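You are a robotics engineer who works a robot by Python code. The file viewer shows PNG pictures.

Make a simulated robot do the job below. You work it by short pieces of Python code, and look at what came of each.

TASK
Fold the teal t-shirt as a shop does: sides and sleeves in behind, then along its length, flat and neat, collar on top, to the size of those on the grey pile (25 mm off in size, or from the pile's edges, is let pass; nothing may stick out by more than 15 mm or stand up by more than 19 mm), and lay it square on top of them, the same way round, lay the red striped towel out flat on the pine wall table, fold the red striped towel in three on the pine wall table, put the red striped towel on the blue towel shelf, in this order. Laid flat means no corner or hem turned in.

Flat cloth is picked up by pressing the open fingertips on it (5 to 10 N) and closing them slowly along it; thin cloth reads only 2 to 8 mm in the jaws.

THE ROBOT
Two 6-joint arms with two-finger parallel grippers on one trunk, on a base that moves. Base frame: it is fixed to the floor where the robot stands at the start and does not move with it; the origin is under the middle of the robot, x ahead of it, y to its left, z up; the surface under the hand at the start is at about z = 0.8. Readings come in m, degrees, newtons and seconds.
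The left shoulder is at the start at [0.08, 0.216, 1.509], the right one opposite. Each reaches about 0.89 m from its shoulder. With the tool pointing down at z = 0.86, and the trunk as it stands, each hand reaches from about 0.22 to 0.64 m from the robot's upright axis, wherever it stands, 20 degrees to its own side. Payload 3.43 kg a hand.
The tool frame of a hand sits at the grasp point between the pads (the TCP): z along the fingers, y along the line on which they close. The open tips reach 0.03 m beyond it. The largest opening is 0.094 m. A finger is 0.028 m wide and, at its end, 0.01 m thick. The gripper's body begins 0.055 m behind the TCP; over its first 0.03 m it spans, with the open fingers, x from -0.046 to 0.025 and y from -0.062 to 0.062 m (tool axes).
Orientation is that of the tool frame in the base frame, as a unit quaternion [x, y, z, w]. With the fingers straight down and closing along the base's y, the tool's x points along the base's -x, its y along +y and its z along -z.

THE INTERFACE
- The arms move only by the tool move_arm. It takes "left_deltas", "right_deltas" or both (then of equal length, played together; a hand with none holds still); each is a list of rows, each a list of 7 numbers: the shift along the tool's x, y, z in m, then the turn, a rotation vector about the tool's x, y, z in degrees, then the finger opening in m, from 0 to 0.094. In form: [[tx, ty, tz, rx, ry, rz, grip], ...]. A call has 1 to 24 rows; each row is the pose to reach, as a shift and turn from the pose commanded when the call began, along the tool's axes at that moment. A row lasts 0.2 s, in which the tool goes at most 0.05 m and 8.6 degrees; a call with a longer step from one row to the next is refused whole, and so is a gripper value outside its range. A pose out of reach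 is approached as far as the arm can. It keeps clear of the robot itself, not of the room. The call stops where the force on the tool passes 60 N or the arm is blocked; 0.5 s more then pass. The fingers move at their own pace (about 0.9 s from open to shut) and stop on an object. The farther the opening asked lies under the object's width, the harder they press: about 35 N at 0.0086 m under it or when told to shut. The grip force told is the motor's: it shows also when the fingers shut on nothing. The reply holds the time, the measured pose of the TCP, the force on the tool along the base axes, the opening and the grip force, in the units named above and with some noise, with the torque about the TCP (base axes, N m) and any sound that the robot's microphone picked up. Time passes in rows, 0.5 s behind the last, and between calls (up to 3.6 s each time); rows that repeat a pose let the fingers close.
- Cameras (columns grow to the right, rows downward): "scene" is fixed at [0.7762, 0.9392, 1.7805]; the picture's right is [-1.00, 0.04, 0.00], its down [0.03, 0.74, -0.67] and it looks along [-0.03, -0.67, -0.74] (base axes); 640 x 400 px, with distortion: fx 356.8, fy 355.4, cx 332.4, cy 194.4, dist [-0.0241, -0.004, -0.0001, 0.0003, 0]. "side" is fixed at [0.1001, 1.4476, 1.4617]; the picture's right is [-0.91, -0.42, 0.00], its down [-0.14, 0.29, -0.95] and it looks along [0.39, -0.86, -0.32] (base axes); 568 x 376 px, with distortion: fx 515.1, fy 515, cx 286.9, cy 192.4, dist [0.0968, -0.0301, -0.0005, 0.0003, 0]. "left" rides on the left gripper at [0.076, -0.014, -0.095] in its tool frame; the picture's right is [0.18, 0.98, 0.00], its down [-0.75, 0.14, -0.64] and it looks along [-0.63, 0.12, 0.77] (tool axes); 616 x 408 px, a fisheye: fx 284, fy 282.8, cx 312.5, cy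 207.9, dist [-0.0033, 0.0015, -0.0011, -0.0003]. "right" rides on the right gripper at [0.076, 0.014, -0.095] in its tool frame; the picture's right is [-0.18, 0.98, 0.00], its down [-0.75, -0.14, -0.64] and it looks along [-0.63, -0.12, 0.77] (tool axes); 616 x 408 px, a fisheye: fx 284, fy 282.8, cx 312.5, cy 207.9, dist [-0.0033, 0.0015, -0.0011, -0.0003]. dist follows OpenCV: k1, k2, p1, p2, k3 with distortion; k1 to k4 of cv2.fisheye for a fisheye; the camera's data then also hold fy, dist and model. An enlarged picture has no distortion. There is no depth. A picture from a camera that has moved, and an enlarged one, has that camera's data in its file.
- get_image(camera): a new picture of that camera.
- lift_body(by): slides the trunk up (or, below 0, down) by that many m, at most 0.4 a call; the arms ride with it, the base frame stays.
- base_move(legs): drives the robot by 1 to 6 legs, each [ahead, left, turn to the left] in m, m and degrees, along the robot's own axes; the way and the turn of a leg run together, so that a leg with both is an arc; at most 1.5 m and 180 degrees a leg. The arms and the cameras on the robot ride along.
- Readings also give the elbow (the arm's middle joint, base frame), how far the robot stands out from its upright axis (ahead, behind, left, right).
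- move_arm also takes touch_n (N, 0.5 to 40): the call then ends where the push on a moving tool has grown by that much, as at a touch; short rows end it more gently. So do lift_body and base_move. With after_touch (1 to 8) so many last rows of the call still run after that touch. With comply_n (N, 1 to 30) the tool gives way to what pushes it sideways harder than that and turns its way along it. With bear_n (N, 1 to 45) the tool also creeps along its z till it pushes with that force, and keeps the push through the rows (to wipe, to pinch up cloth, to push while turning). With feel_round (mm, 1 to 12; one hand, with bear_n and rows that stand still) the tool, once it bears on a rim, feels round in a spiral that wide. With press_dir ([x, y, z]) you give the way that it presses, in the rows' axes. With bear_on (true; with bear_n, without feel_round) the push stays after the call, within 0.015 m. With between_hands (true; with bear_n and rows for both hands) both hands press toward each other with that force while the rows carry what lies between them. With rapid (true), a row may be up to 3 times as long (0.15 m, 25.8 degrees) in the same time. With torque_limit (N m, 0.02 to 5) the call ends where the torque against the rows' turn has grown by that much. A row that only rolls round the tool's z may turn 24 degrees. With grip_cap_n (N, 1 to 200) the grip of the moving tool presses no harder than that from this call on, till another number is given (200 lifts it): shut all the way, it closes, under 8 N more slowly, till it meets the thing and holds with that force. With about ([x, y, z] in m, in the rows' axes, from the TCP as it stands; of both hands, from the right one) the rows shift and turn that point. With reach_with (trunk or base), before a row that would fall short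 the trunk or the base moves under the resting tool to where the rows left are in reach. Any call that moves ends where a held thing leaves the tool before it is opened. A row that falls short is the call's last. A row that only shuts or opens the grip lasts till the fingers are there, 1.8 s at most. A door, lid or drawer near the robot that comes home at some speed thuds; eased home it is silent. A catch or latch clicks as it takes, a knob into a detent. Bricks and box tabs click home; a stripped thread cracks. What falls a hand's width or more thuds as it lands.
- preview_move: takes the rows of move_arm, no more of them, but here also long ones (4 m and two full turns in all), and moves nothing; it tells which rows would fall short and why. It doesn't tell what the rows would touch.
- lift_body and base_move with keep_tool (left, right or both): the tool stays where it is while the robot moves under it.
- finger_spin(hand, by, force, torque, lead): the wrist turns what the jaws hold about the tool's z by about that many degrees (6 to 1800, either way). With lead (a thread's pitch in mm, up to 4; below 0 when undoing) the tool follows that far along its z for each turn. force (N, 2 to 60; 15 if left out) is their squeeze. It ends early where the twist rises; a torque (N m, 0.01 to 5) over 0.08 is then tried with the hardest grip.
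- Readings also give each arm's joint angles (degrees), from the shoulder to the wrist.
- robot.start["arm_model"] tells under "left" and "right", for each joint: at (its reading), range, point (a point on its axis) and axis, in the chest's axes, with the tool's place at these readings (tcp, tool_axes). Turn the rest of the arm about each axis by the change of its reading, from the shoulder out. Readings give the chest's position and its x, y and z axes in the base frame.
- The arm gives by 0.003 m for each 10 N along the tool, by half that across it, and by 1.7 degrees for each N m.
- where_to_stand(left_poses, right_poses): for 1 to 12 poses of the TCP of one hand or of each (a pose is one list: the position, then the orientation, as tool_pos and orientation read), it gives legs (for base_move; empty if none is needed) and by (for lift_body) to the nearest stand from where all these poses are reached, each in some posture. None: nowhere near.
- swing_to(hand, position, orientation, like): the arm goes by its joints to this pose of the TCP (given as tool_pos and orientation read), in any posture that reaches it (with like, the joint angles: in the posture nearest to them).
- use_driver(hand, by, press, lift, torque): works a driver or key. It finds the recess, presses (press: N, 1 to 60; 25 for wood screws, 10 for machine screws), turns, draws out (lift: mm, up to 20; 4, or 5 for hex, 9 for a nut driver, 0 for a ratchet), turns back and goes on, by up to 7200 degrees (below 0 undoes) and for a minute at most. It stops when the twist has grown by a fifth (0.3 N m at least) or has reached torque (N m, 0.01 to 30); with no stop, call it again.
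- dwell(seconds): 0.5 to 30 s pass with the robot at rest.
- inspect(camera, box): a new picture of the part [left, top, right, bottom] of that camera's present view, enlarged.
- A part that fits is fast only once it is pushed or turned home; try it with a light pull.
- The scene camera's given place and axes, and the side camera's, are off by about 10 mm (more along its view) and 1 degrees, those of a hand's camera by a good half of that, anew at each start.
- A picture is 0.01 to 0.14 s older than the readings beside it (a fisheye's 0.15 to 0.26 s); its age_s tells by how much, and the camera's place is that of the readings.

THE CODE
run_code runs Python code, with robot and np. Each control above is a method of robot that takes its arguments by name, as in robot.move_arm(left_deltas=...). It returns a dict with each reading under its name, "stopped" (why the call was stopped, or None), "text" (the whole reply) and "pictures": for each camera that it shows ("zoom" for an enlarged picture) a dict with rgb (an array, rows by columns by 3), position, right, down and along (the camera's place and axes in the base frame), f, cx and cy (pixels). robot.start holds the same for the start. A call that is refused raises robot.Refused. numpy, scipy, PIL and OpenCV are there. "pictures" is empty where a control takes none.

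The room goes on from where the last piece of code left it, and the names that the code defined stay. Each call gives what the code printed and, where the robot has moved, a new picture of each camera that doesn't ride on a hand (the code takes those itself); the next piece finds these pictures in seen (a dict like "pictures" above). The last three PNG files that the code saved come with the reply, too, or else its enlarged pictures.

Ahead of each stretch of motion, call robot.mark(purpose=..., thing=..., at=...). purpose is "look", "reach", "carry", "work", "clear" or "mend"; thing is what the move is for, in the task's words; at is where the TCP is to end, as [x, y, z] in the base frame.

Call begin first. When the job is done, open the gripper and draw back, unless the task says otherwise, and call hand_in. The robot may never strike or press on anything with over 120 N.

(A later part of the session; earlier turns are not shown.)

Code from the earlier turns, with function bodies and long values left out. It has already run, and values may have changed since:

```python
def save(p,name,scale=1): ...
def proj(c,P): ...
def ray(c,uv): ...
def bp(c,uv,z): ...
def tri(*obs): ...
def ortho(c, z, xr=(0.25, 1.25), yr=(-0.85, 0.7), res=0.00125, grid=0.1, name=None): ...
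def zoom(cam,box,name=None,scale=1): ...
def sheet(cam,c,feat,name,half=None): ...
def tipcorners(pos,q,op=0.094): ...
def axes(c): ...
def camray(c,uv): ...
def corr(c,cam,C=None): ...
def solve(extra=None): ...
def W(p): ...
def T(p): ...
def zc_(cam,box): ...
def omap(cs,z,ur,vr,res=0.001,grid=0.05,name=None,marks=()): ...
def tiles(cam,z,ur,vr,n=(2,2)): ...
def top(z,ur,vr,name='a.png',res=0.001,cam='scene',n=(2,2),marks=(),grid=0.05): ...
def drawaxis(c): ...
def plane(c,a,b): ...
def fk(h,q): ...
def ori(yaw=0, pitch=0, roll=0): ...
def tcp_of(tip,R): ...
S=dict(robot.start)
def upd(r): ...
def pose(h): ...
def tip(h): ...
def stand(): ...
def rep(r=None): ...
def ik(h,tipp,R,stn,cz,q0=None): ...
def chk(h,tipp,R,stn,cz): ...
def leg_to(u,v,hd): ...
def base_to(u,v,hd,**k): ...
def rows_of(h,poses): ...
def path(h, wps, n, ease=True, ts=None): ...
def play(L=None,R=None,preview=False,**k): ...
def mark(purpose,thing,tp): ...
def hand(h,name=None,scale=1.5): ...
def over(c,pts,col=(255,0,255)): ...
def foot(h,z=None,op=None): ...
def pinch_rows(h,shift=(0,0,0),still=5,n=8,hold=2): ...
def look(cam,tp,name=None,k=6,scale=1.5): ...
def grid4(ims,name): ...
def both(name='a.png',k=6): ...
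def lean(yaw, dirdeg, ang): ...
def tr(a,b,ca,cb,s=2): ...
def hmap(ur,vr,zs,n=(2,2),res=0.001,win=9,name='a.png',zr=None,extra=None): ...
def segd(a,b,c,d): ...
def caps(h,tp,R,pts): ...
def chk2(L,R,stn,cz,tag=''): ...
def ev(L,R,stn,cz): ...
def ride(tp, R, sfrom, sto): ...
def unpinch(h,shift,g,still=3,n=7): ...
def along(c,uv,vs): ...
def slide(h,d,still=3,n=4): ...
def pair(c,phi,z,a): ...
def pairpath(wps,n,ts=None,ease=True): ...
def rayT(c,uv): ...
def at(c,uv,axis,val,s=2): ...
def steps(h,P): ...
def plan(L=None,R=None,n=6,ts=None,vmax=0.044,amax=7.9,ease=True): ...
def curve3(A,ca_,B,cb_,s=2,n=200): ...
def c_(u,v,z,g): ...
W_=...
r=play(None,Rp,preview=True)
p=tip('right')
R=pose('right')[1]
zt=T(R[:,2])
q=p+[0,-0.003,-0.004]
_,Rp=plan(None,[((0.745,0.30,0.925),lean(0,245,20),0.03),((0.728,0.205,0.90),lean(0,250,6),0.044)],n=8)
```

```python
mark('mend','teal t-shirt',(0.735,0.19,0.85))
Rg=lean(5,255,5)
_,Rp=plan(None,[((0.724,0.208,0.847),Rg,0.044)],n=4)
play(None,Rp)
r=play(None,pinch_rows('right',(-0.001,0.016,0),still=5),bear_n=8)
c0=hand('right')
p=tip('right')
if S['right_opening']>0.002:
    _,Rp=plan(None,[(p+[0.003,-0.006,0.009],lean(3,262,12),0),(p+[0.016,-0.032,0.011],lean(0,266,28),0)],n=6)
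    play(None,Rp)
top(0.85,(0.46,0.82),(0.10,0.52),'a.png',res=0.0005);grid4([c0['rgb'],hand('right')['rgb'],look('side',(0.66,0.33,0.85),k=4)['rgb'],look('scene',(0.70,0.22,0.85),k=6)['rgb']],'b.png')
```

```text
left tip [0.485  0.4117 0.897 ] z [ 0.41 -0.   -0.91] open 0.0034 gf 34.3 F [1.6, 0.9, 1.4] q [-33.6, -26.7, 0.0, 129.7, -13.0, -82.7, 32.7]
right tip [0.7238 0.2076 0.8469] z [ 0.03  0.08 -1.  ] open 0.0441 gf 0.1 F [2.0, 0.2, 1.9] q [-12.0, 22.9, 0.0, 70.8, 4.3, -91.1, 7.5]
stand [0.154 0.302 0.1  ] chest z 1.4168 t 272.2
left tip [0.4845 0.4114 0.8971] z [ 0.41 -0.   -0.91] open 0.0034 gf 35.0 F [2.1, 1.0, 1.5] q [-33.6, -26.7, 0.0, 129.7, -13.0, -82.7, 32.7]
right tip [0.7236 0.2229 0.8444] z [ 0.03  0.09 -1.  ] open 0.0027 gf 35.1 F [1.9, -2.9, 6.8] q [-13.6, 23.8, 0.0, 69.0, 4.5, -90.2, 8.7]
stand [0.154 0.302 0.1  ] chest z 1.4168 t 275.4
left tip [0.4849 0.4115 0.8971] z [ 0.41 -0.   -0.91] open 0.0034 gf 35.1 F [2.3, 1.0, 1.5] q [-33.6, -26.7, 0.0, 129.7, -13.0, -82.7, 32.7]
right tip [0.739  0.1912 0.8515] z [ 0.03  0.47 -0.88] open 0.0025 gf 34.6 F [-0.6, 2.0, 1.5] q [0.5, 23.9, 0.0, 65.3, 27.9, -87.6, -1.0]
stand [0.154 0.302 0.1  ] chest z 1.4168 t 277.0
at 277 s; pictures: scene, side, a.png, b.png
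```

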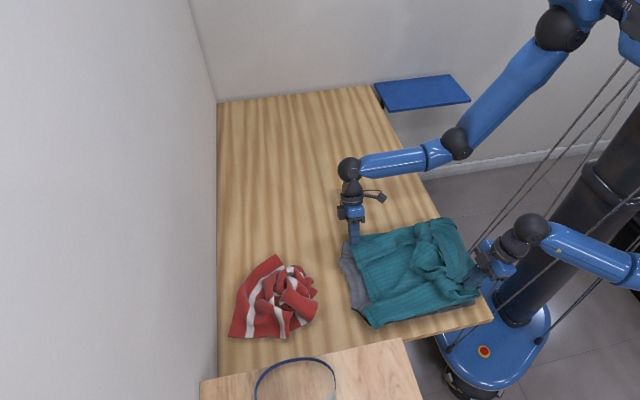

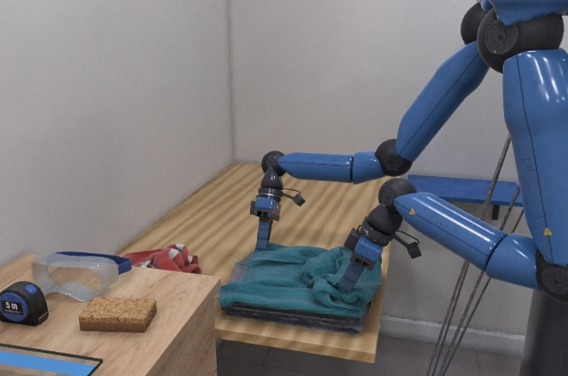

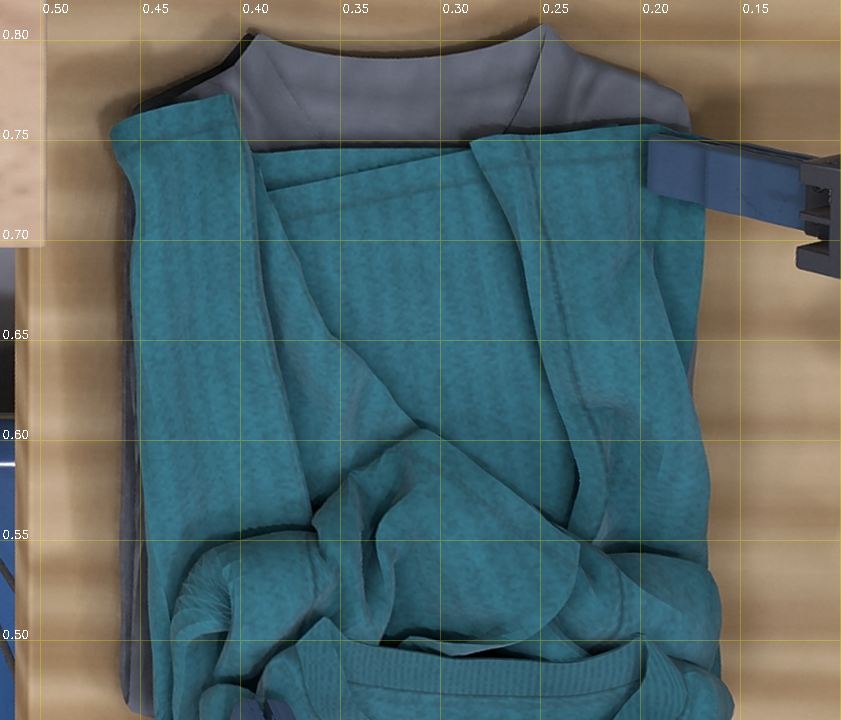

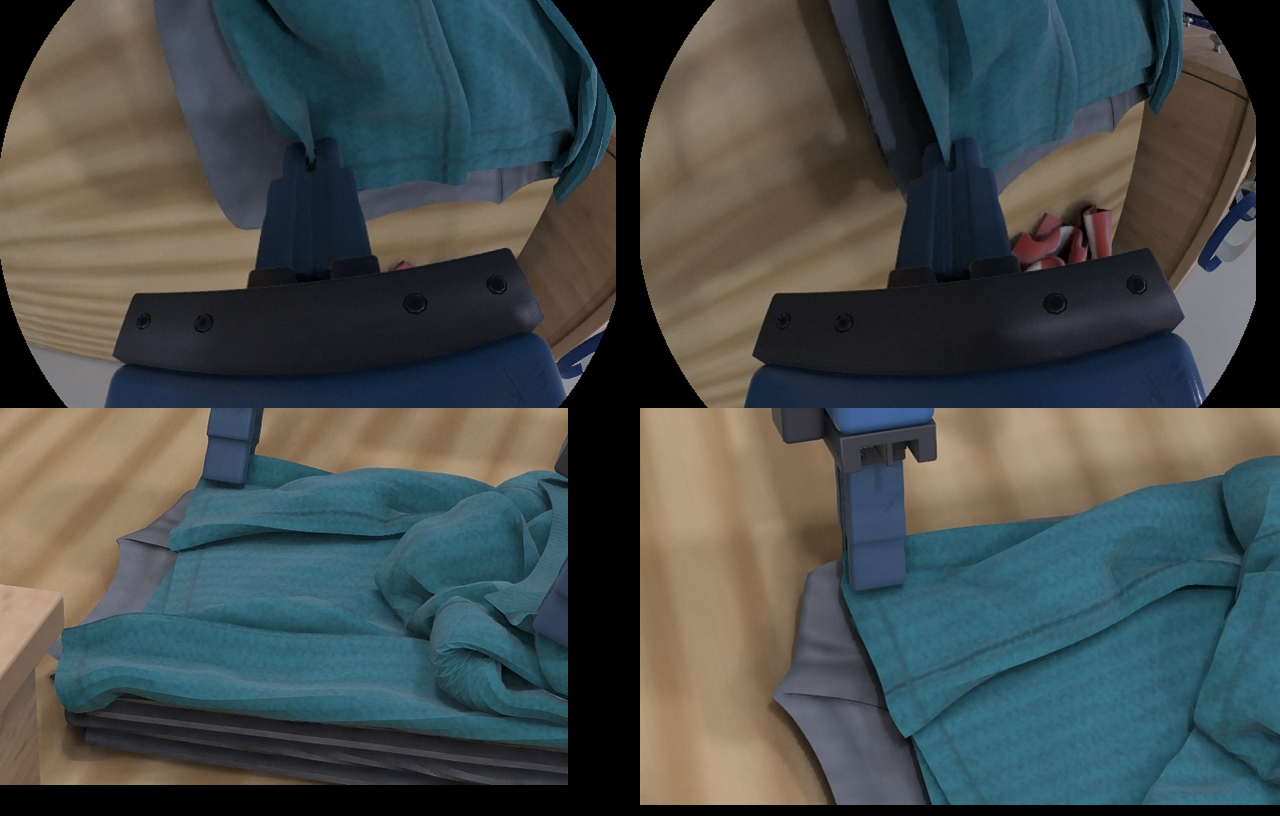

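```python
p=tip('right');q=p+[0,0.0,0.0]
_,Rp=plan(None,[(q,lean(0,267,42),0)],n=3)
R=Rp[-1][1];zt=T(R[:,2])
Rp+=[(q,R,0.010),(q+[0,0,0.001],R,0.016),(q+[0,-0.004,0.002],R,0.017),(q+[0,-0.014,0.004],R,0.017),(q+[0,-0.026,0.010],R,0.017),(q+[0,-0.036,0.026],R,0.017)]
play(None,Rp)
mark('mend','teal t-shirt',(0.766,0.405,0.852))
_,Rp=plan(None,[((0.745,0.20,0.92),lean(0,258,33),0.02),((0.755,0.365,0.905),lean(0,235,24),0.024)],n=9)
play(None,Rp)
ca=look('scene',(0.74,0.41,0.85),'a.png',k=6,scale=2);z1=zc_('right',[270,30,450,190]);save(z1,'b.png',1.5);cb=look('side',(0.68,0.33,0.85),'c.png',k=4,scale=2)
```

```text
left tip [0.4848 0.4116 0.8971] z [ 0.41 -0.   -0.91] open 0.0034 gf 34.8 F [2.3, 1.1, 1.6] q [-33.6, -26.7, 0.0, 129.7, -13.0, -82.7, 32.7]
right tip [0.7385 0.156  0.8781] z [ 0.04  0.67 -0.74] open 0.0172 gf 0.0 F [0.2, 2.5, 2.5] q [9.8, 25.1, 0.0, 62.2, 41.6, -92.3, -9.7]
stand [0.154 0.302 0.1  ] chest z 1.4168 t 279.6
left tip [0.4851 0.4114 0.897 ] z [ 0.41 -0.   -0.91] open 0.0034 gf 34.6 F [2.4, 0.6, 1.4] q [-33.6, -26.7, 0.0, 129.7, -12.9, -82.7, 32.7]
right tip [0.7543 0.3659 0.9042] z [ 0.23  0.33 -0.91] open 0.0233 gf 0.1 F [1.1, -0.5, 1.7] q [-23.5, 25.5, 0.0, 73.6, 12.5, -78.7, 23.2]
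stand [0.154 0.302 0.1  ] chest z 1.4168 t 282.0
at 282 s; pictures: scene, side, a.png, b.png, c.png
```

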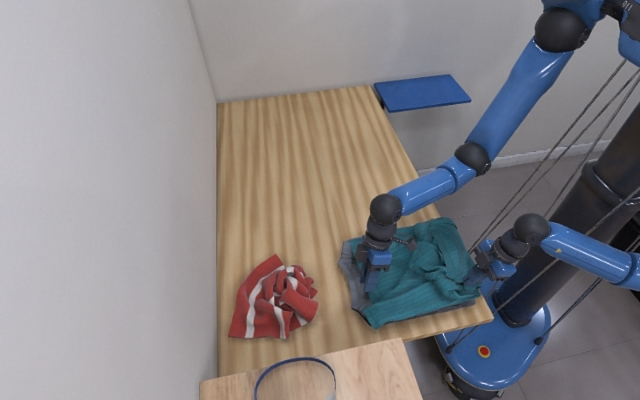

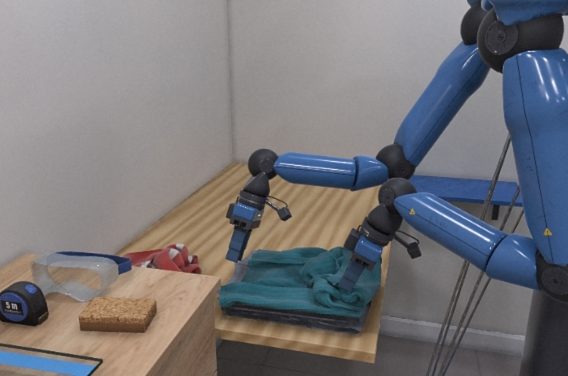

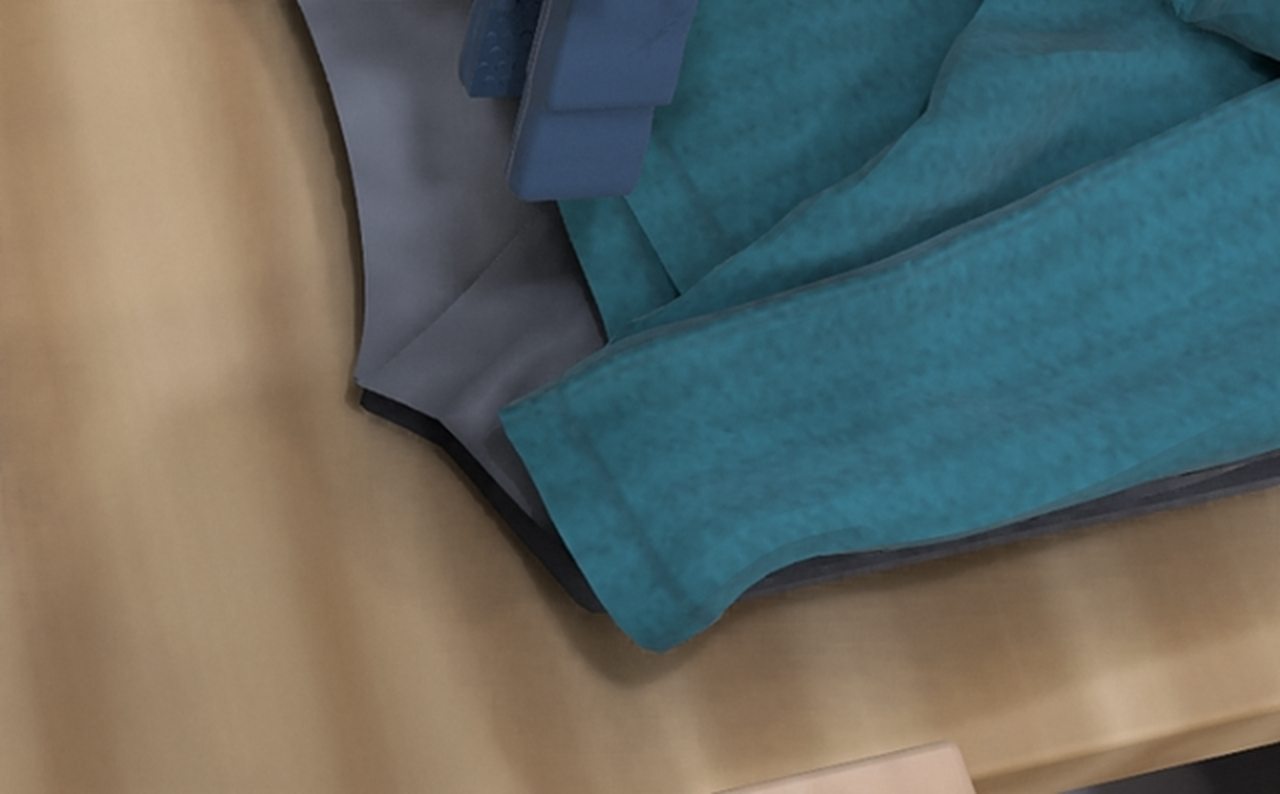

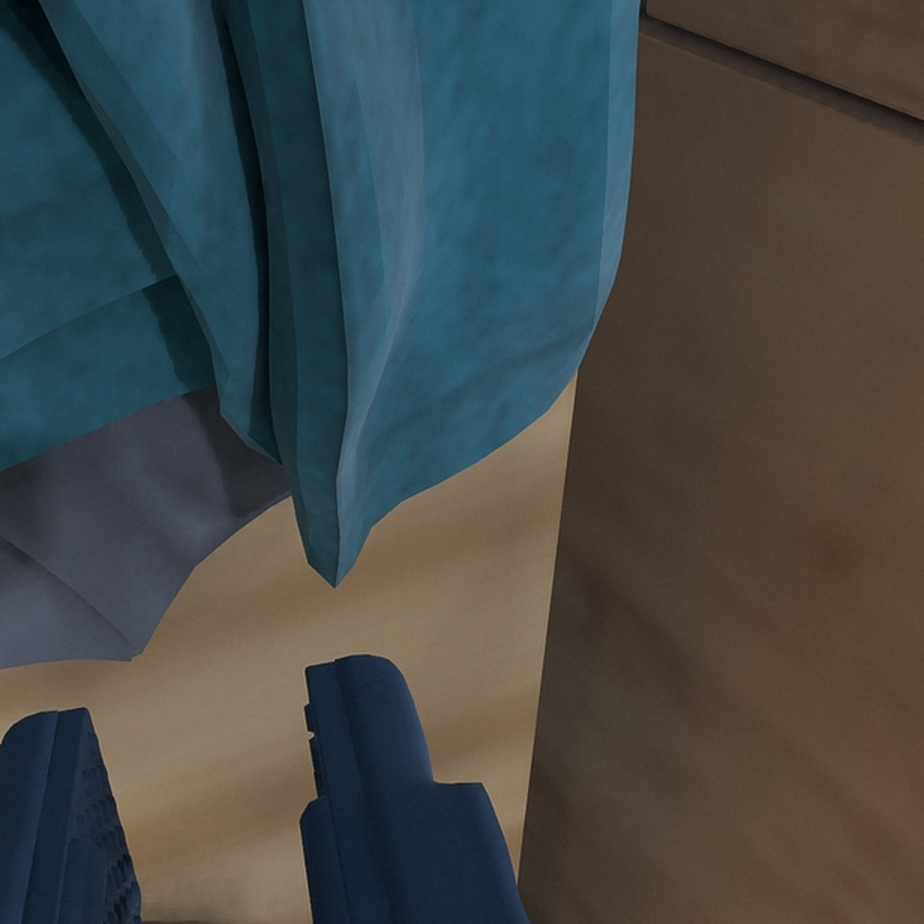

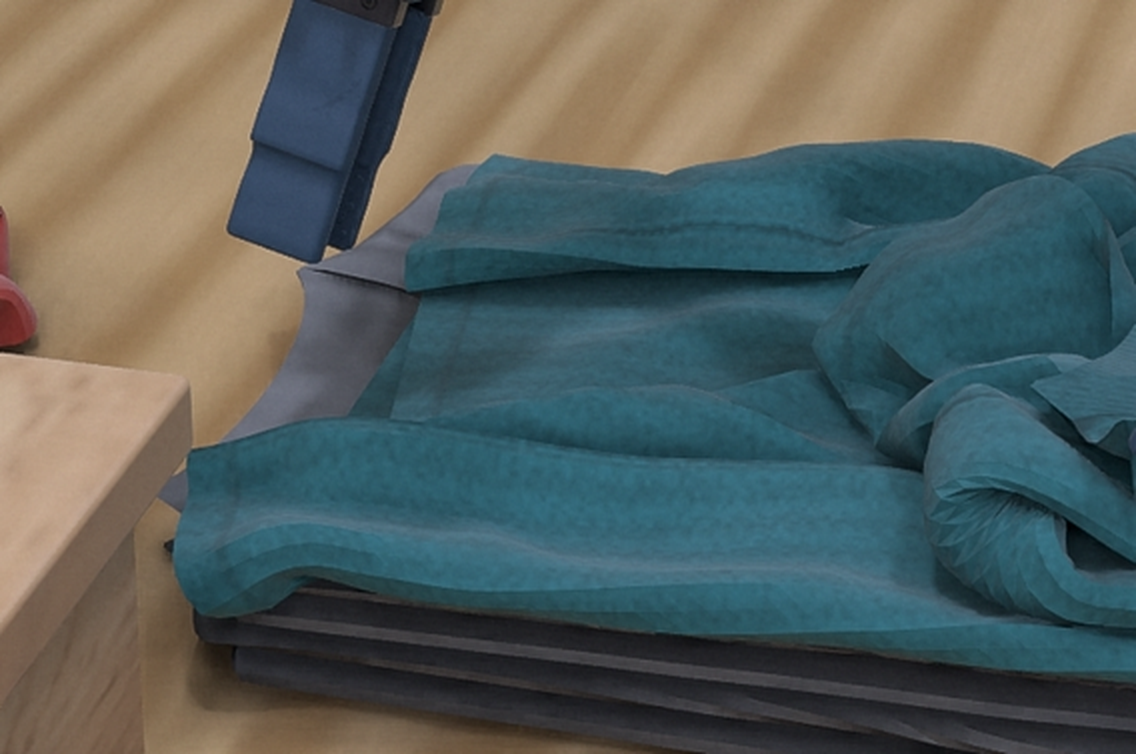

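```python
print(tr((335,587),(499,409),z1,ca,1) if False else '')
P_,e=tri((z1,np.array((335,587))/1.5),(ca,np.array((499,409))/2));c3=T(P_);print(c3,e)
P_,e=tri((z1,np.array((220,413))/1.5),(ca,np.array((608,343))/2));print(T(P_),e)
Rg=lean(8,240,20);zt=T(Rg[:,2]);g=np.array([c3[0]-0.002,c3[1]+0.004,c3[2]-0.011])
_,Rp=plan(None,[(g-0.025*zt,Rg,0.024),(g,Rg,0.024)],n=6)
Rp+=[(g,Rg,x) for x in(0.016,0.008,0,0,0)]
r=play(None,Rp,preview=True)
if 'every row' in r['text'] and abs(c3[0]-0.772)<0.01:
    play(None,Rp);c0=hand('right')
    if S['right_opening']>0.001:
        _,Rp=plan(None,[(g+[0.003,-0.014,0.005],lean(4,243,26),0),(g+[0.003,-0.031,0.001],lean(0,246,33),0)],n=5)
        play(None,Rp)
    top(0.85,(0.46,0.82),(0.10,0.52),'a.png',res=0.0005);grid4([c0['rgb'],hand('right')['rgb'],look('side',(0.66,0.33,0.85),k=4)['rgb'],look('scene',(0.70,0.40,0.85),k=6)['rgb']],'b.png')
```

```text
[0.77361149 0.40682879 0.85548841] [0.0001, 0.0001]
[0.74340392 0.39384473 0.84785267] [0.0001, 0.0001]
every row is in reach
left tip [0.4848 0.4116 0.8971] z [ 0.41 -0.   -0.91] open 0.0034 gf 35.0 F [2.4, 0.8, 1.5] q [-33.6, -26.7, 0.0, 129.7, -13.0, -82.7, 32.7]
right tip [0.7721 0.4101 0.8454] z [ 0.17  0.3  -0.94] open 0.0023 gf 24.6 F [0.7, 0.4, 2.4] q [-27.1, 38.4, 0.0, 42.0, 12.0, -64.0, 15.2]
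stand [0.154 0.302 0.1  ] chest z 1.4168 t 286.1
left tip [0.4847 0.4118 0.8971] z [ 0.41 -0.   -0.91] open 0.0034 gf 35.1 F [2.6, 0.8, 1.4] q [-33.6, -26.7, 0.0, 129.7, -13.0, -82.7, 32.7]
right tip [0.7745 0.3797 0.8465] z [ 0.22  0.5  -0.84] open 0.0023 gf 24.3 F [-0.2, 3.2, 6.0] q [-19.9, 29.2, 0.0, 53.8, 26.7, -61.2, 11.6]
stand [0.154 0.302 0.1  ] chest z 1.4169 t 287.6
at 288 s; pictures: scene, side, a.png, b.png
```

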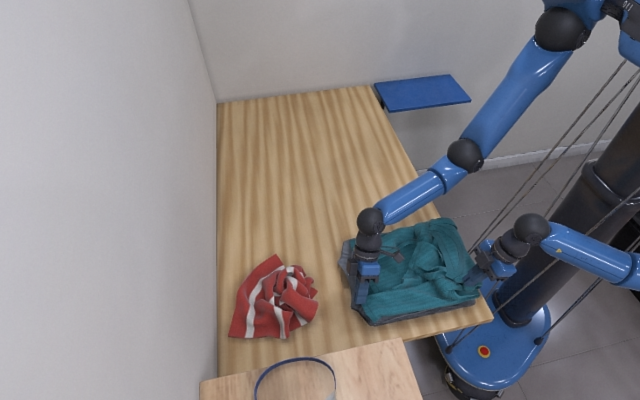

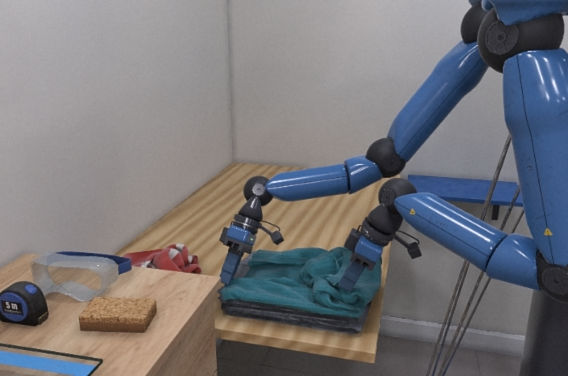

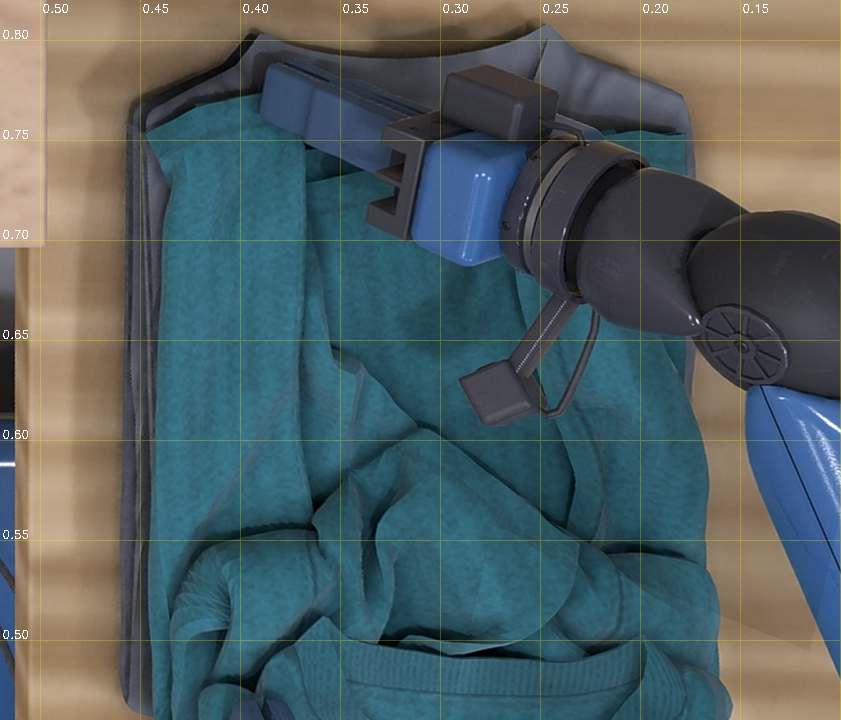

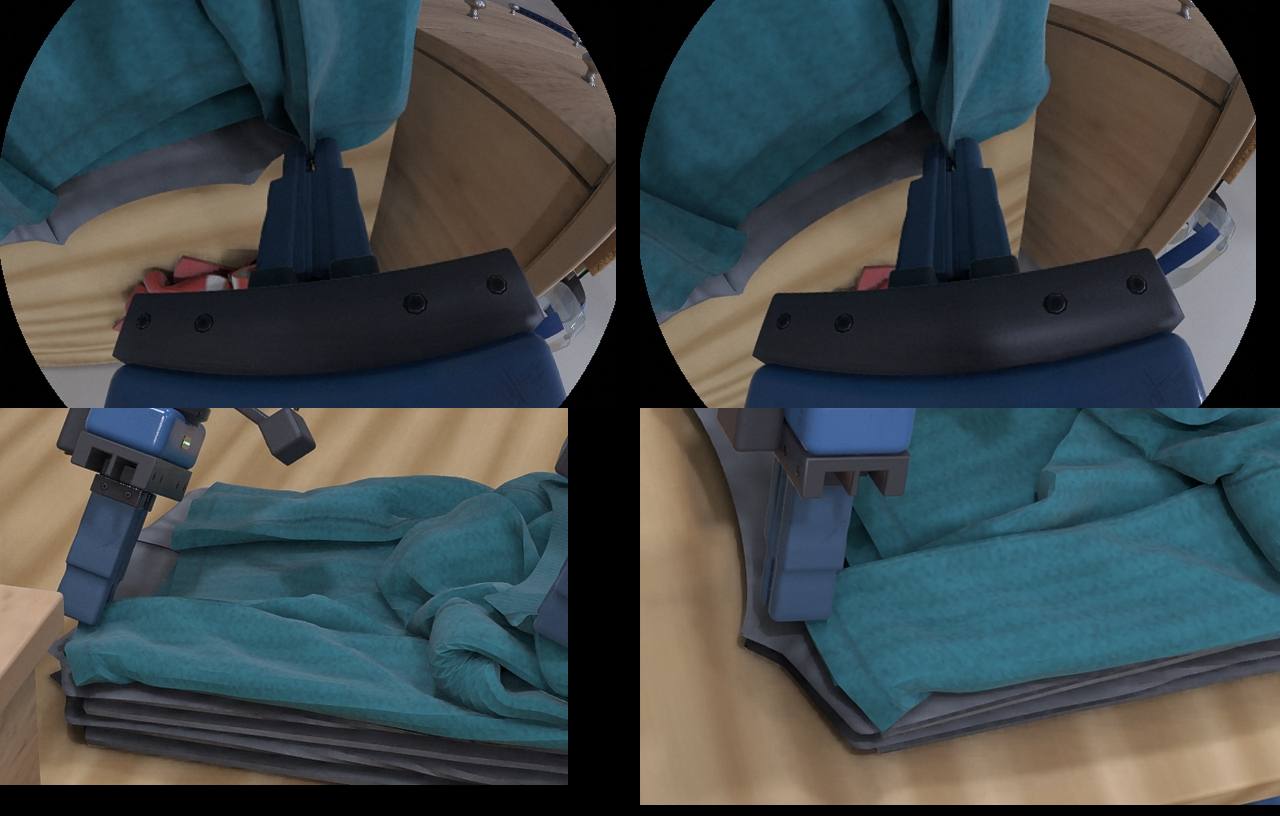

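```python
p=tip('right');R=pose('right')[1];zt=T(R[:,2]);q=p+[0,0,0.004]
Rp=[(q,R,0.004),(q+[0,0,0.001],R,0.011),(q+[0,0,0.002],R,0.015),(q-0.008*zt,R,0.015),(q-0.02*zt,R,0.015),(q-0.038*zt,R,0.018)]
play(None,Rp)
mark('mend','teal t-shirt',(0.48,0.19,0.88))
_,Rp=plan(None,[((0.69,0.27,0.935),lean(0,225,25),0.024),((0.50,0.185,0.955),ori(0,18),0.034)],n=9)
play(None,Rp)
top(0.88,(0.36,0.82),(0.10,0.50),'a.png',res=0.0006);cr=hand('right','b.png');ca=look('scene',(0.48,0.21,0.885),'c.png',k=6,scale=2)
```

```text
left tip [0.4852 0.4117 0.897 ] z [ 0.41 -0.   -0.91] open 0.0034 gf 34.4 F [2.6, 0.8, 1.4] q [-33.6, -26.7, 0.0, 129.7, -13.0, -82.7, 32.7]
right tip [0.7657 0.3611 0.88  ] z [ 0.22  0.5  -0.84] open 0.0185 gf 0.0 F [1.1, 0.9, 2.1] q [-18.3, 25.0, 0.0, 66.8, 25.4, -70.0, 14.4]
stand [0.154 0.302 0.1  ] chest z 1.4168 t 289.6
left tip [0.4849 0.4116 0.897 ] z [ 0.41 -0.   -0.91] open 0.0034 gf 34.8 F [2.5, 0.8, 1.5] q [-33.6, -26.7, 0.0, 129.7, -13.0, -82.7, 32.7]
right tip [0.4998 0.1848 0.9547] z [ 0.31 -0.   -0.95] open 0.0334 gf 0.2 F [1.6, 0.1, 0.6] q [-27.5, -18.5, 0.0, 136.6, -8.7, -101.7, 24.5]
stand [0.154 0.302 0.1  ] chest z 1.4168 t 292.8
at 293 s; pictures: scene, side, a.png, b.png, c.png
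```

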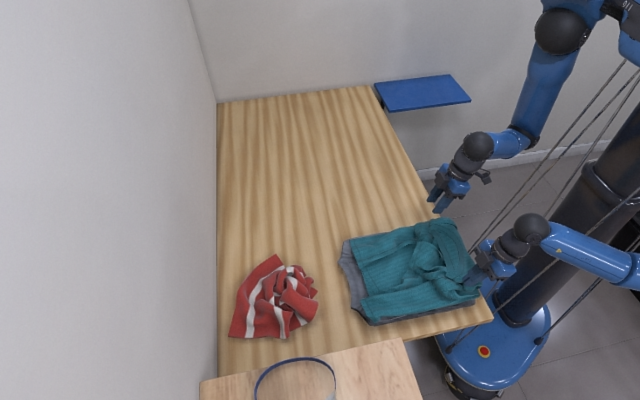

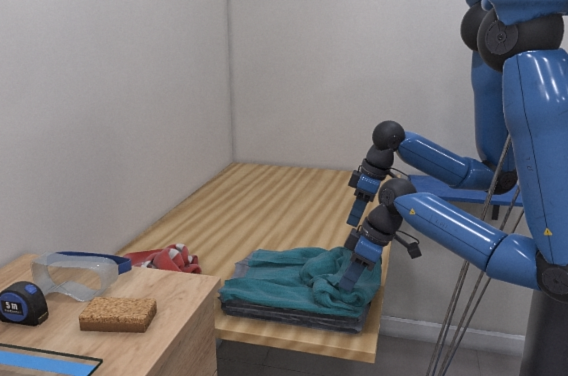

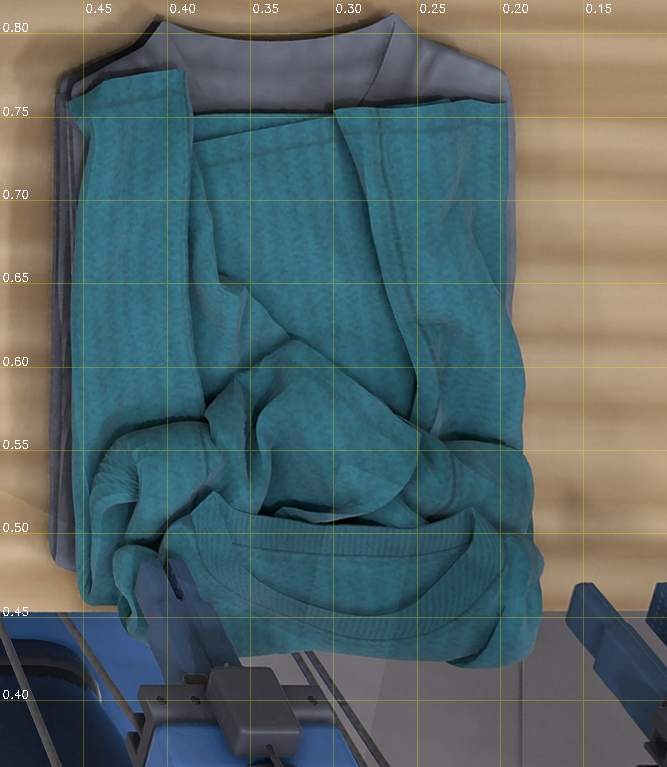

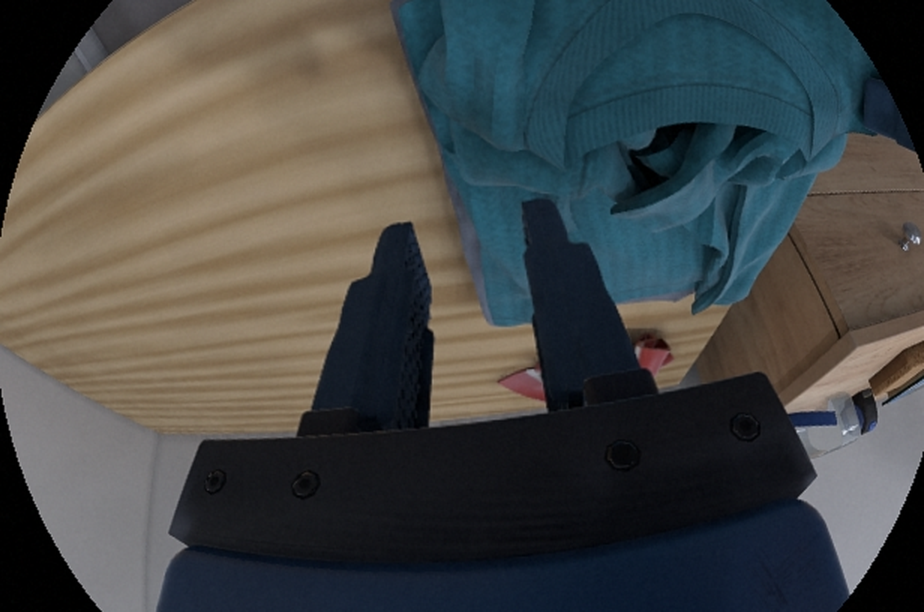

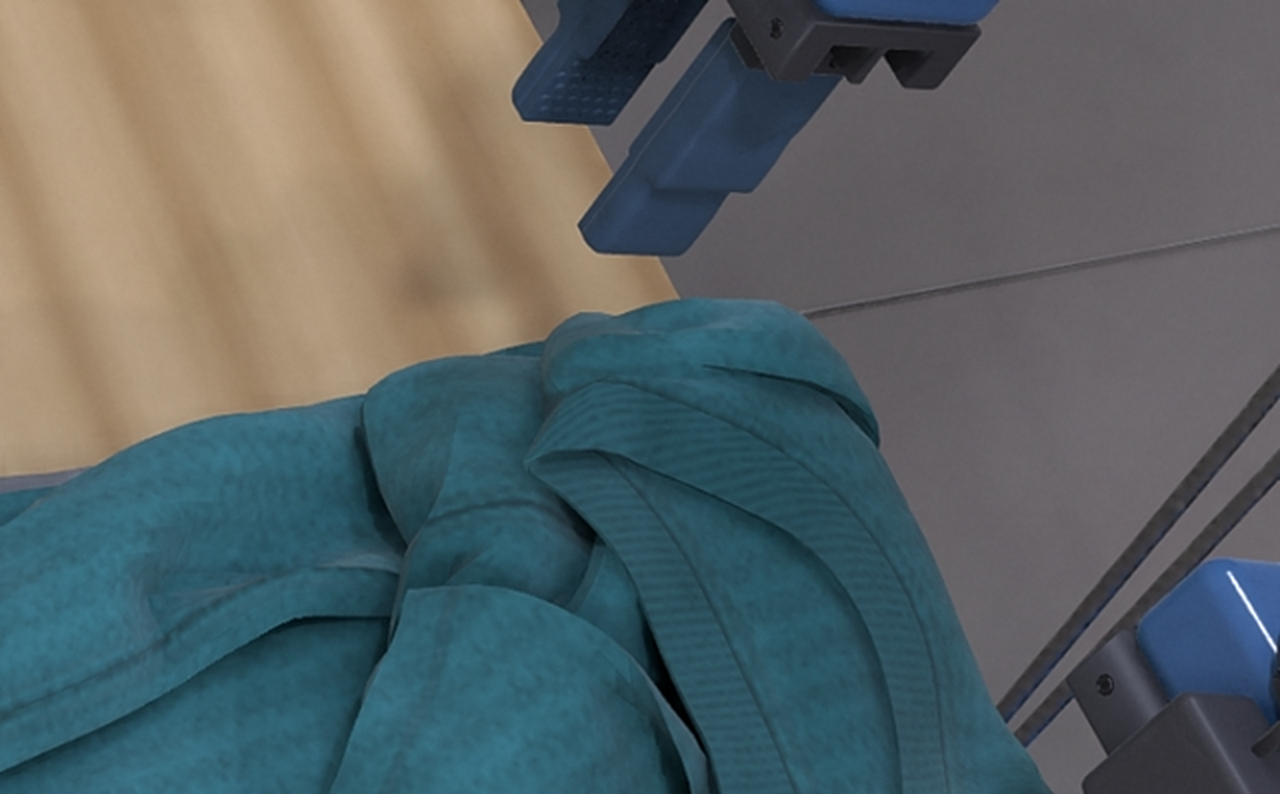

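```python
z1=zc_('right',[255,0,415,140]);save(z1,'a.png',1.6)
cb=look('side',(0.48,0.21,0.885),'b.png',k=7,scale=2)
```

```text
at 293 s; pictures: a.png, b.png
```

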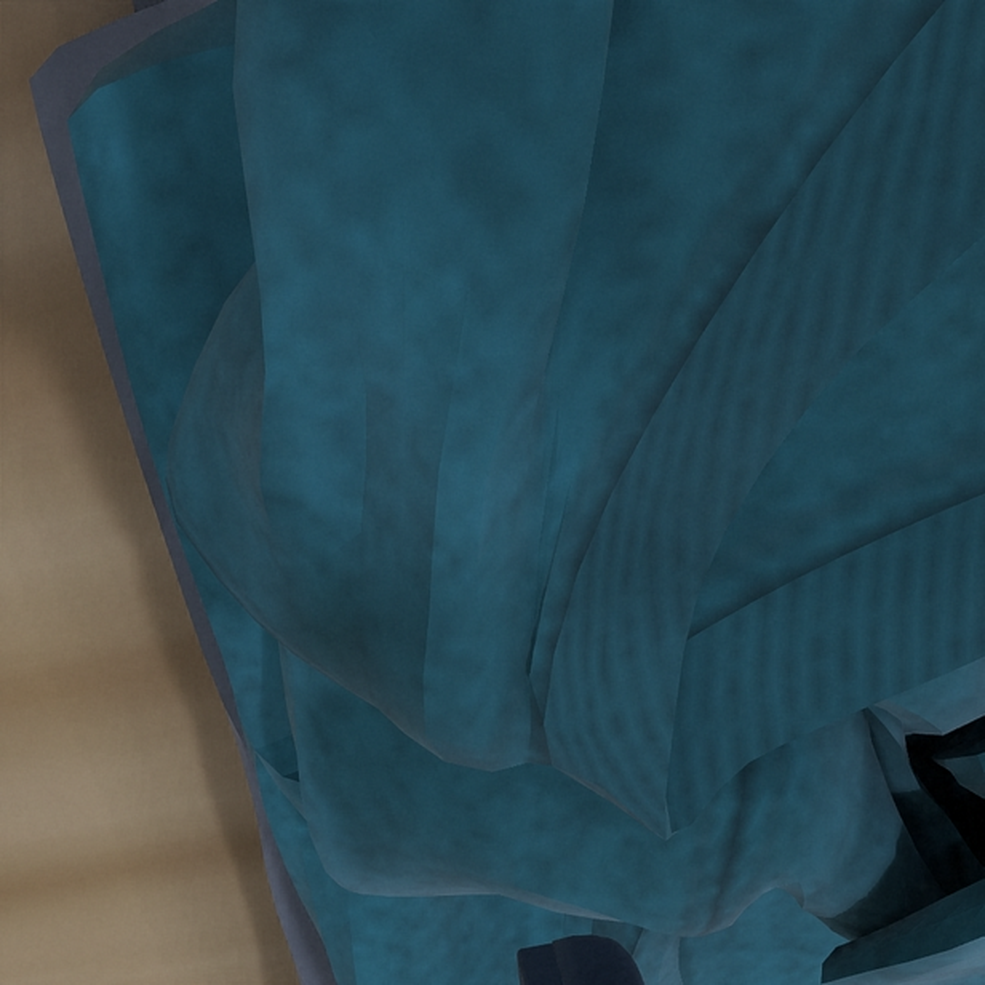

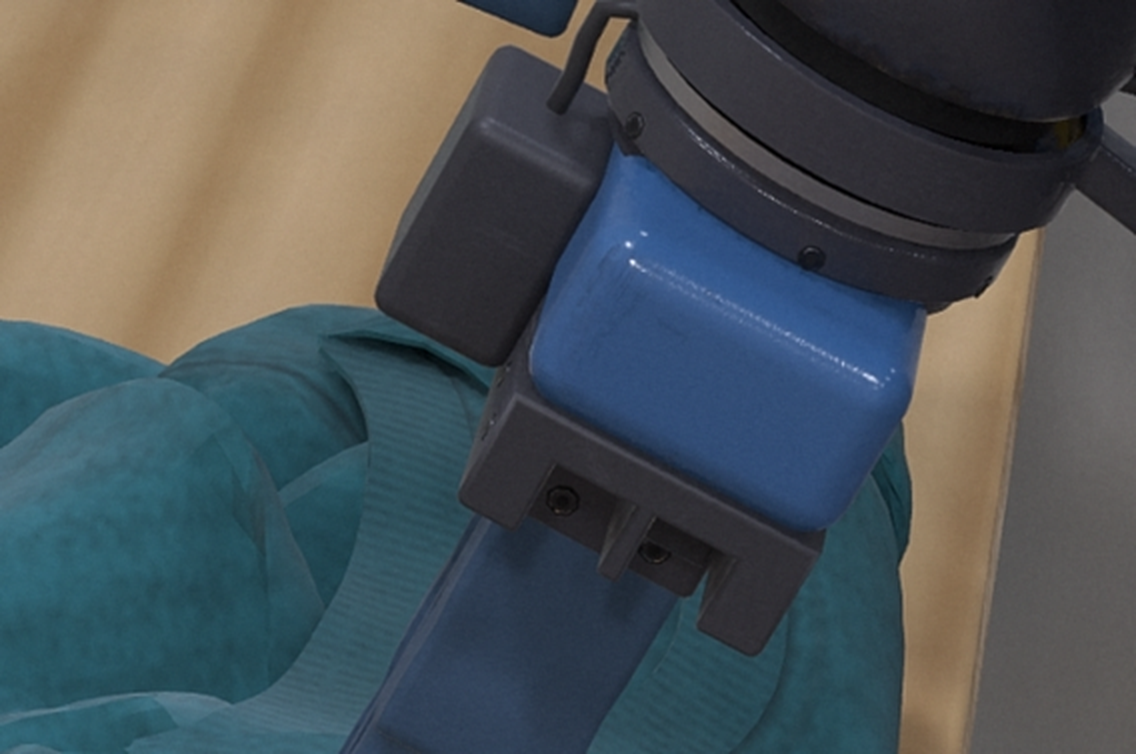

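```python
def tr2(a,sa,c1,b,sb,c2):
    P_,e=tri((c1,np.array(a)/sa),(c2,np.array(b)/sb));return np.round(T(P_),4),e
print('tip',tr2((668,838),1.6,z1,(525,463),2,ca),tr2((320,338),2,cb,(525,463),2,ca))
print('rib base',tr2((550,760),1.6,z1,(560,398),2,ca))
print('ridge end',tr2((490,770),1.6,z1,(545,372),2,ca))
print('corner',tr2((172,500),1.6,z1,(585,312),2,ca))
print('ribX',tr2((688,638),1.6,z1,(615,455),2,ca))
print('slit',tr2((545,400),1.6,z1,(705,366),2,ca))
```

```text
tip (array([0.5242, 0.2294, 0.8986]), [0.0002, 0.0002]) (array([0.5242, 0.2289, 0.8976]), [0.0004, 0.0004])
rib base (array([0.5077, 0.2134, 0.8999]), [0.0008, 0.0008])
ridge end (array([0.508 , 0.2053, 0.8998]), [0.0015, 0.0015])
corner (array([0.4785, 0.1725, 0.8767]), [0.0007, 0.0007])
ribX (array([0.4984, 0.2309, 0.8951]), [0.0013, 0.0013])
slit (array([0.4663, 0.2137, 0.9008]), [0.0023, 0.0023])
at 293 s; pictures: none, as the robot has not moved
```

```python
Rg=ori(0,15);zt=T(Rg[:,2]);g=np.array([0.495,0.199,0.872])
_,Rp=plan(None,[(g-0.04*zt,Rg,0.034),(g,Rg,0.034)],n=6)
Rp+=[(g,Rg,x) for x in(0.028,0.021,0.014,0.007,0,0,0)]
r=play(None,Rp,preview=True)
if 'every row' in r['text']:
    play(None,Rp)
    grid4([hand('right')['rgb'],look('scene',(0.48,0.22,0.88),k=6)['rgb'],zc_('right',[230,0,410,170])['rgb'][208:],hand('left')['rgb']],'a.png')
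```

```text
every row is in reach
left tip [0.4849 0.4114 0.897 ] z [ 0.41 -0.   -0.91] open 0.0034 gf 34.8 F [2.6, -0.1, 1.3] q [-33.6, -26.7, 0.0, 129.7, -12.9, -82.7, 32.7]
right tip [0.4941 0.1991 0.8726] z [ 0.26  0.   -0.97] open 0.0032 gf 35.2 F [0.0, 1.6, 1.2] q [-29.6, -19.7, 0.0, 122.9, -7.3, -90.1, 28.9]
stand [0.154 0.302 0.1  ] chest z 1.4168 t 297.2
at 298 s; pictures: scene, side, a.png
```

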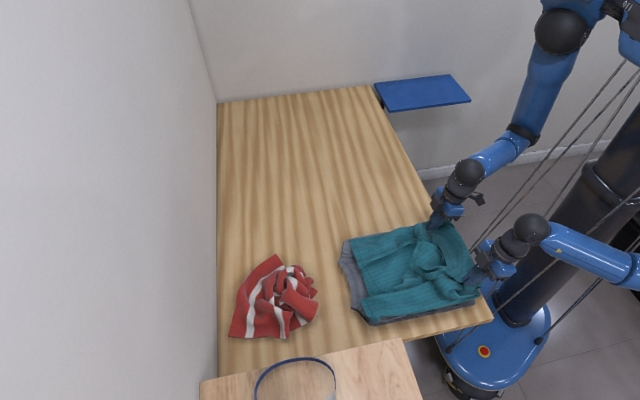

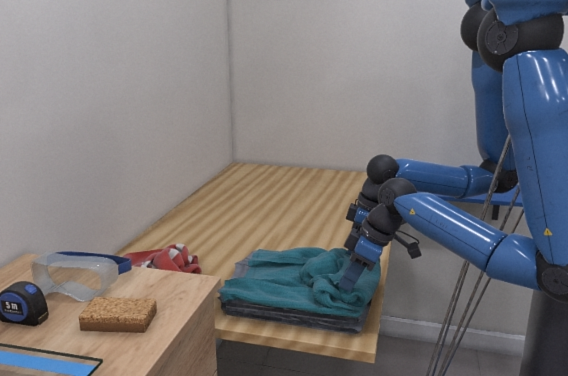

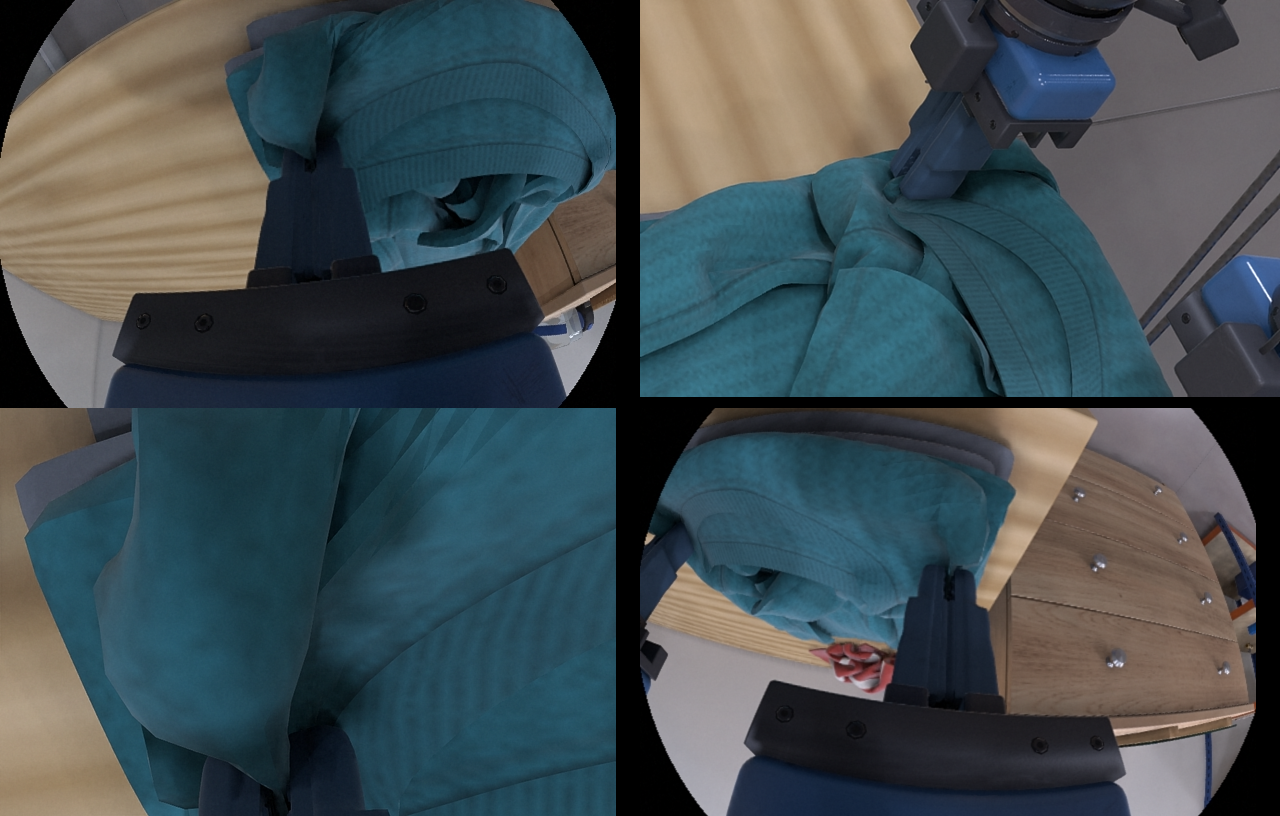

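```python
mark('work','teal t-shirt',(0.765,0.40,0.87))
def two(u,z,half,pitch,roll,c=0.305,du=0.005): return ((u-du,c+half,z),ori(0,pitch,-roll),0),((u+du,c-half,z),ori(0,pitch,roll),0)
Wp=[two(0.49,0.96,0.105,24,2),two(0.50,1.04,0.099,33,5),two(0.525,1.11,0.094,38,7)]
for w in Wp: chk2(w[0],w[1],stand(),1.4168)
Lp,Rp=plan([w[0] for w in Wp],[w[1] for w in Wp],n=11)
r=play(Lp,Rp,preview=True)
```

```text
err 0.0 0.0 gap 0.072 (3, 3) [-33 -25 140 -11 -94  29] [-32 -23 139 -11 -94  29] elb z 1.07 1.07
 err 22.8 15.9 gap 0.073 (3, 3) [-37 -21 147 -17 -97  30] [-36 -19 147 -16 -98  29] elb z 1.07 1.06
 err 52.8 44.8 gap 0.059 (1, 1) [ -37   -5  147  -21 -112   23] [ -36   -4  147  -19 -111   23] elb z 1.05 1.05
left hand would fall short: row 6, 7, 8, 9, 10, 11 (row 6: joint 3 at its end (1 is at the shoulder); short by 0.013 m and 1.0 degrees; no clear posture reaches the last pose from here; it does with the base 0.0 m ahead and 0.1 to the left; with reach_with the robot looks for a place from which the rows are in reach)
right hand would fall short: row 7, 8, 9, 10, 11 (row 7: joint 3 at its end (1 is at the shoulder); short by 0.017 m and 2.0 degrees; no clear posture reaches the last pose from here; it does with the base -0.1 m ahead and 0.0 to the left; it does with the tool turned by [-11.0, -23.0, -15.0] degrees about the base axes; with reach_with the robot looks for a place from which the rows are in reach)
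at 298 s; pictures: scene, side
```

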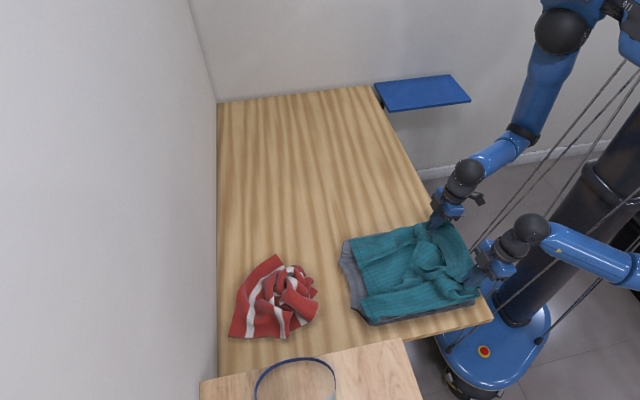

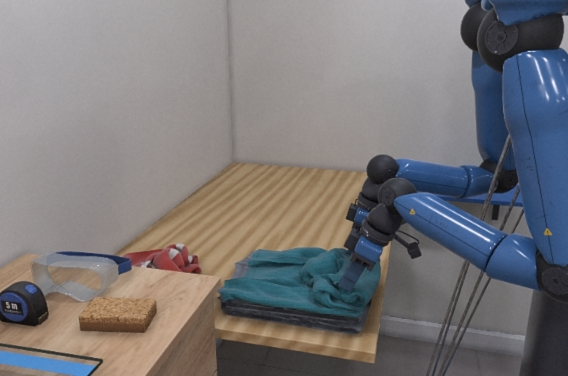

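```python
for w in [two(0.50,1.04,0.099,26,4),two(0.53,1.11,0.094,31,7),two(0.55,1.11,0.094,31,7),two(0.62,1.075,0.094,20,7),two(0.70,1.0,0.094,8,7),two(0.755,0.92,0.094,6,7),two(0.765,0.865,0.094,8,7),two(0.765,0.865,0.094,14,7)]: chk2(w[0],w[1],stand(),1.506,str(w[0][0]))
```

```text
(0.495, 0.404, 1.04) err 0.0 0.0 gap 0.069 (3, 3) [-32 -25 138 -10 -88  29] [-31 -23 137 -10 -89  29] elb z 1.16 1.16
(0.525, 0.399, 1.11) err 0.0 0.0 gap 0.071 (3, 3) [-28 -19 146  -8 -95  23] [-28 -17 144  -8 -96  23] elb z 1.15 1.15
(0.545, 0.399, 1.11) err 0.0 0.0 gap 0.071 (3, 3) [-25 -16 143  -6 -96  21] [-25 -14 142  -6 -96  21] elb z 1.15 1.15
(0.615, 0.399, 1.075) err 0.0 0.0 gap 0.071 (3, 3) [ -17   -1  125    1 -104   16] [ -17    1  124    1 -103   16] elb z 1.14 1.14
(0.695, 0.399, 1.0) err 0.0 0.0 gap 0.071 (3, 3) [-12  14  94   5 -99  13] [-12  16  92   5 -99  13] elb z 1.16 1.17
(0.75, 0.399, 0.92) err 0.0 0.0 gap 0.071 (3, 3) [-10  24  65   6 -82  10] [-11  26  62   6 -81  10] elb z 1.19 1.20
(0.76, 0.399, 0.865) err 0.0 0.0 gap 0.071 (3, 3) [-10  28  50   6 -68   8] [-11  30  45   6 -66   8] elb z 1.20 1.21
(0.76, 0.399, 0.865) err 0.0 0.0 gap 0.071 (3, 3) [-11  23  57   5 -65   9] [-11  25  53   5 -63   9] elb z 1.19 1.19
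at 298 s; pictures: none, as the robot has not moved
```

```python
r=upd(robot.lift_body(by=0.088));rep(r)
Wp=[two(0.50,1.04,0.099,26,4),two(0.535,1.105,0.094,30,7)]
Lp,Rp=plan([w[0] for w in Wp],[w[1] for w in Wp],n=7)
r=play(Lp,Rp,preview=True)
if 'every row' in r['text']:
    play(Lp,Rp)
look('scene',(0.60,0.31,0.96),'a.png',k=2.6,scale=2);look('side',(0.58,0.31,0.97),'b.png',k=2.6,scale=2)
```

```text
left tip [0.4849 0.4114 0.9846] z [ 0.41 -0.   -0.91] open 0.0034 gf 35.3 F [1.3, 1.2, 1.6] q [-33.6, -26.8, 0.0, 129.8, -12.9, -82.7, 32.7]
right tip [0.4947 0.1994 0.9596] z [ 0.26  0.   -0.97] open 0.0032 gf 34.6 F [0.6, 1.3, -0.2] q [-29.7, -19.6, 0.0, 122.8, -7.3, -90.1, 29.0]
stand [0.154 0.302 0.1  ] chest z 1.5042 t 299.2
every row is in reach
left tip [0.5308 0.3989 1.1052] z [ 0.5  -0.12 -0.86] open 0.0034 gf 35.0 F [0.1, 0.8, 1.4] q [-26.2, -17.8, 0.0, 144.4, -6.3, -96.4, 22.0]
right tip [0.54   0.2102 1.1057] z [ 0.5   0.12 -0.86] open 0.0032 gf 35.1 F [1.3, -0.5, -1.6] q [-27.2, -15.6, 0.0, 142.9, -7.1, -97.2, 22.4]
stand [0.154 0.302 0.1  ] chest z 1.5042 t 301.2
at 302 s; pictures: scene, side, a.png, b.png
```

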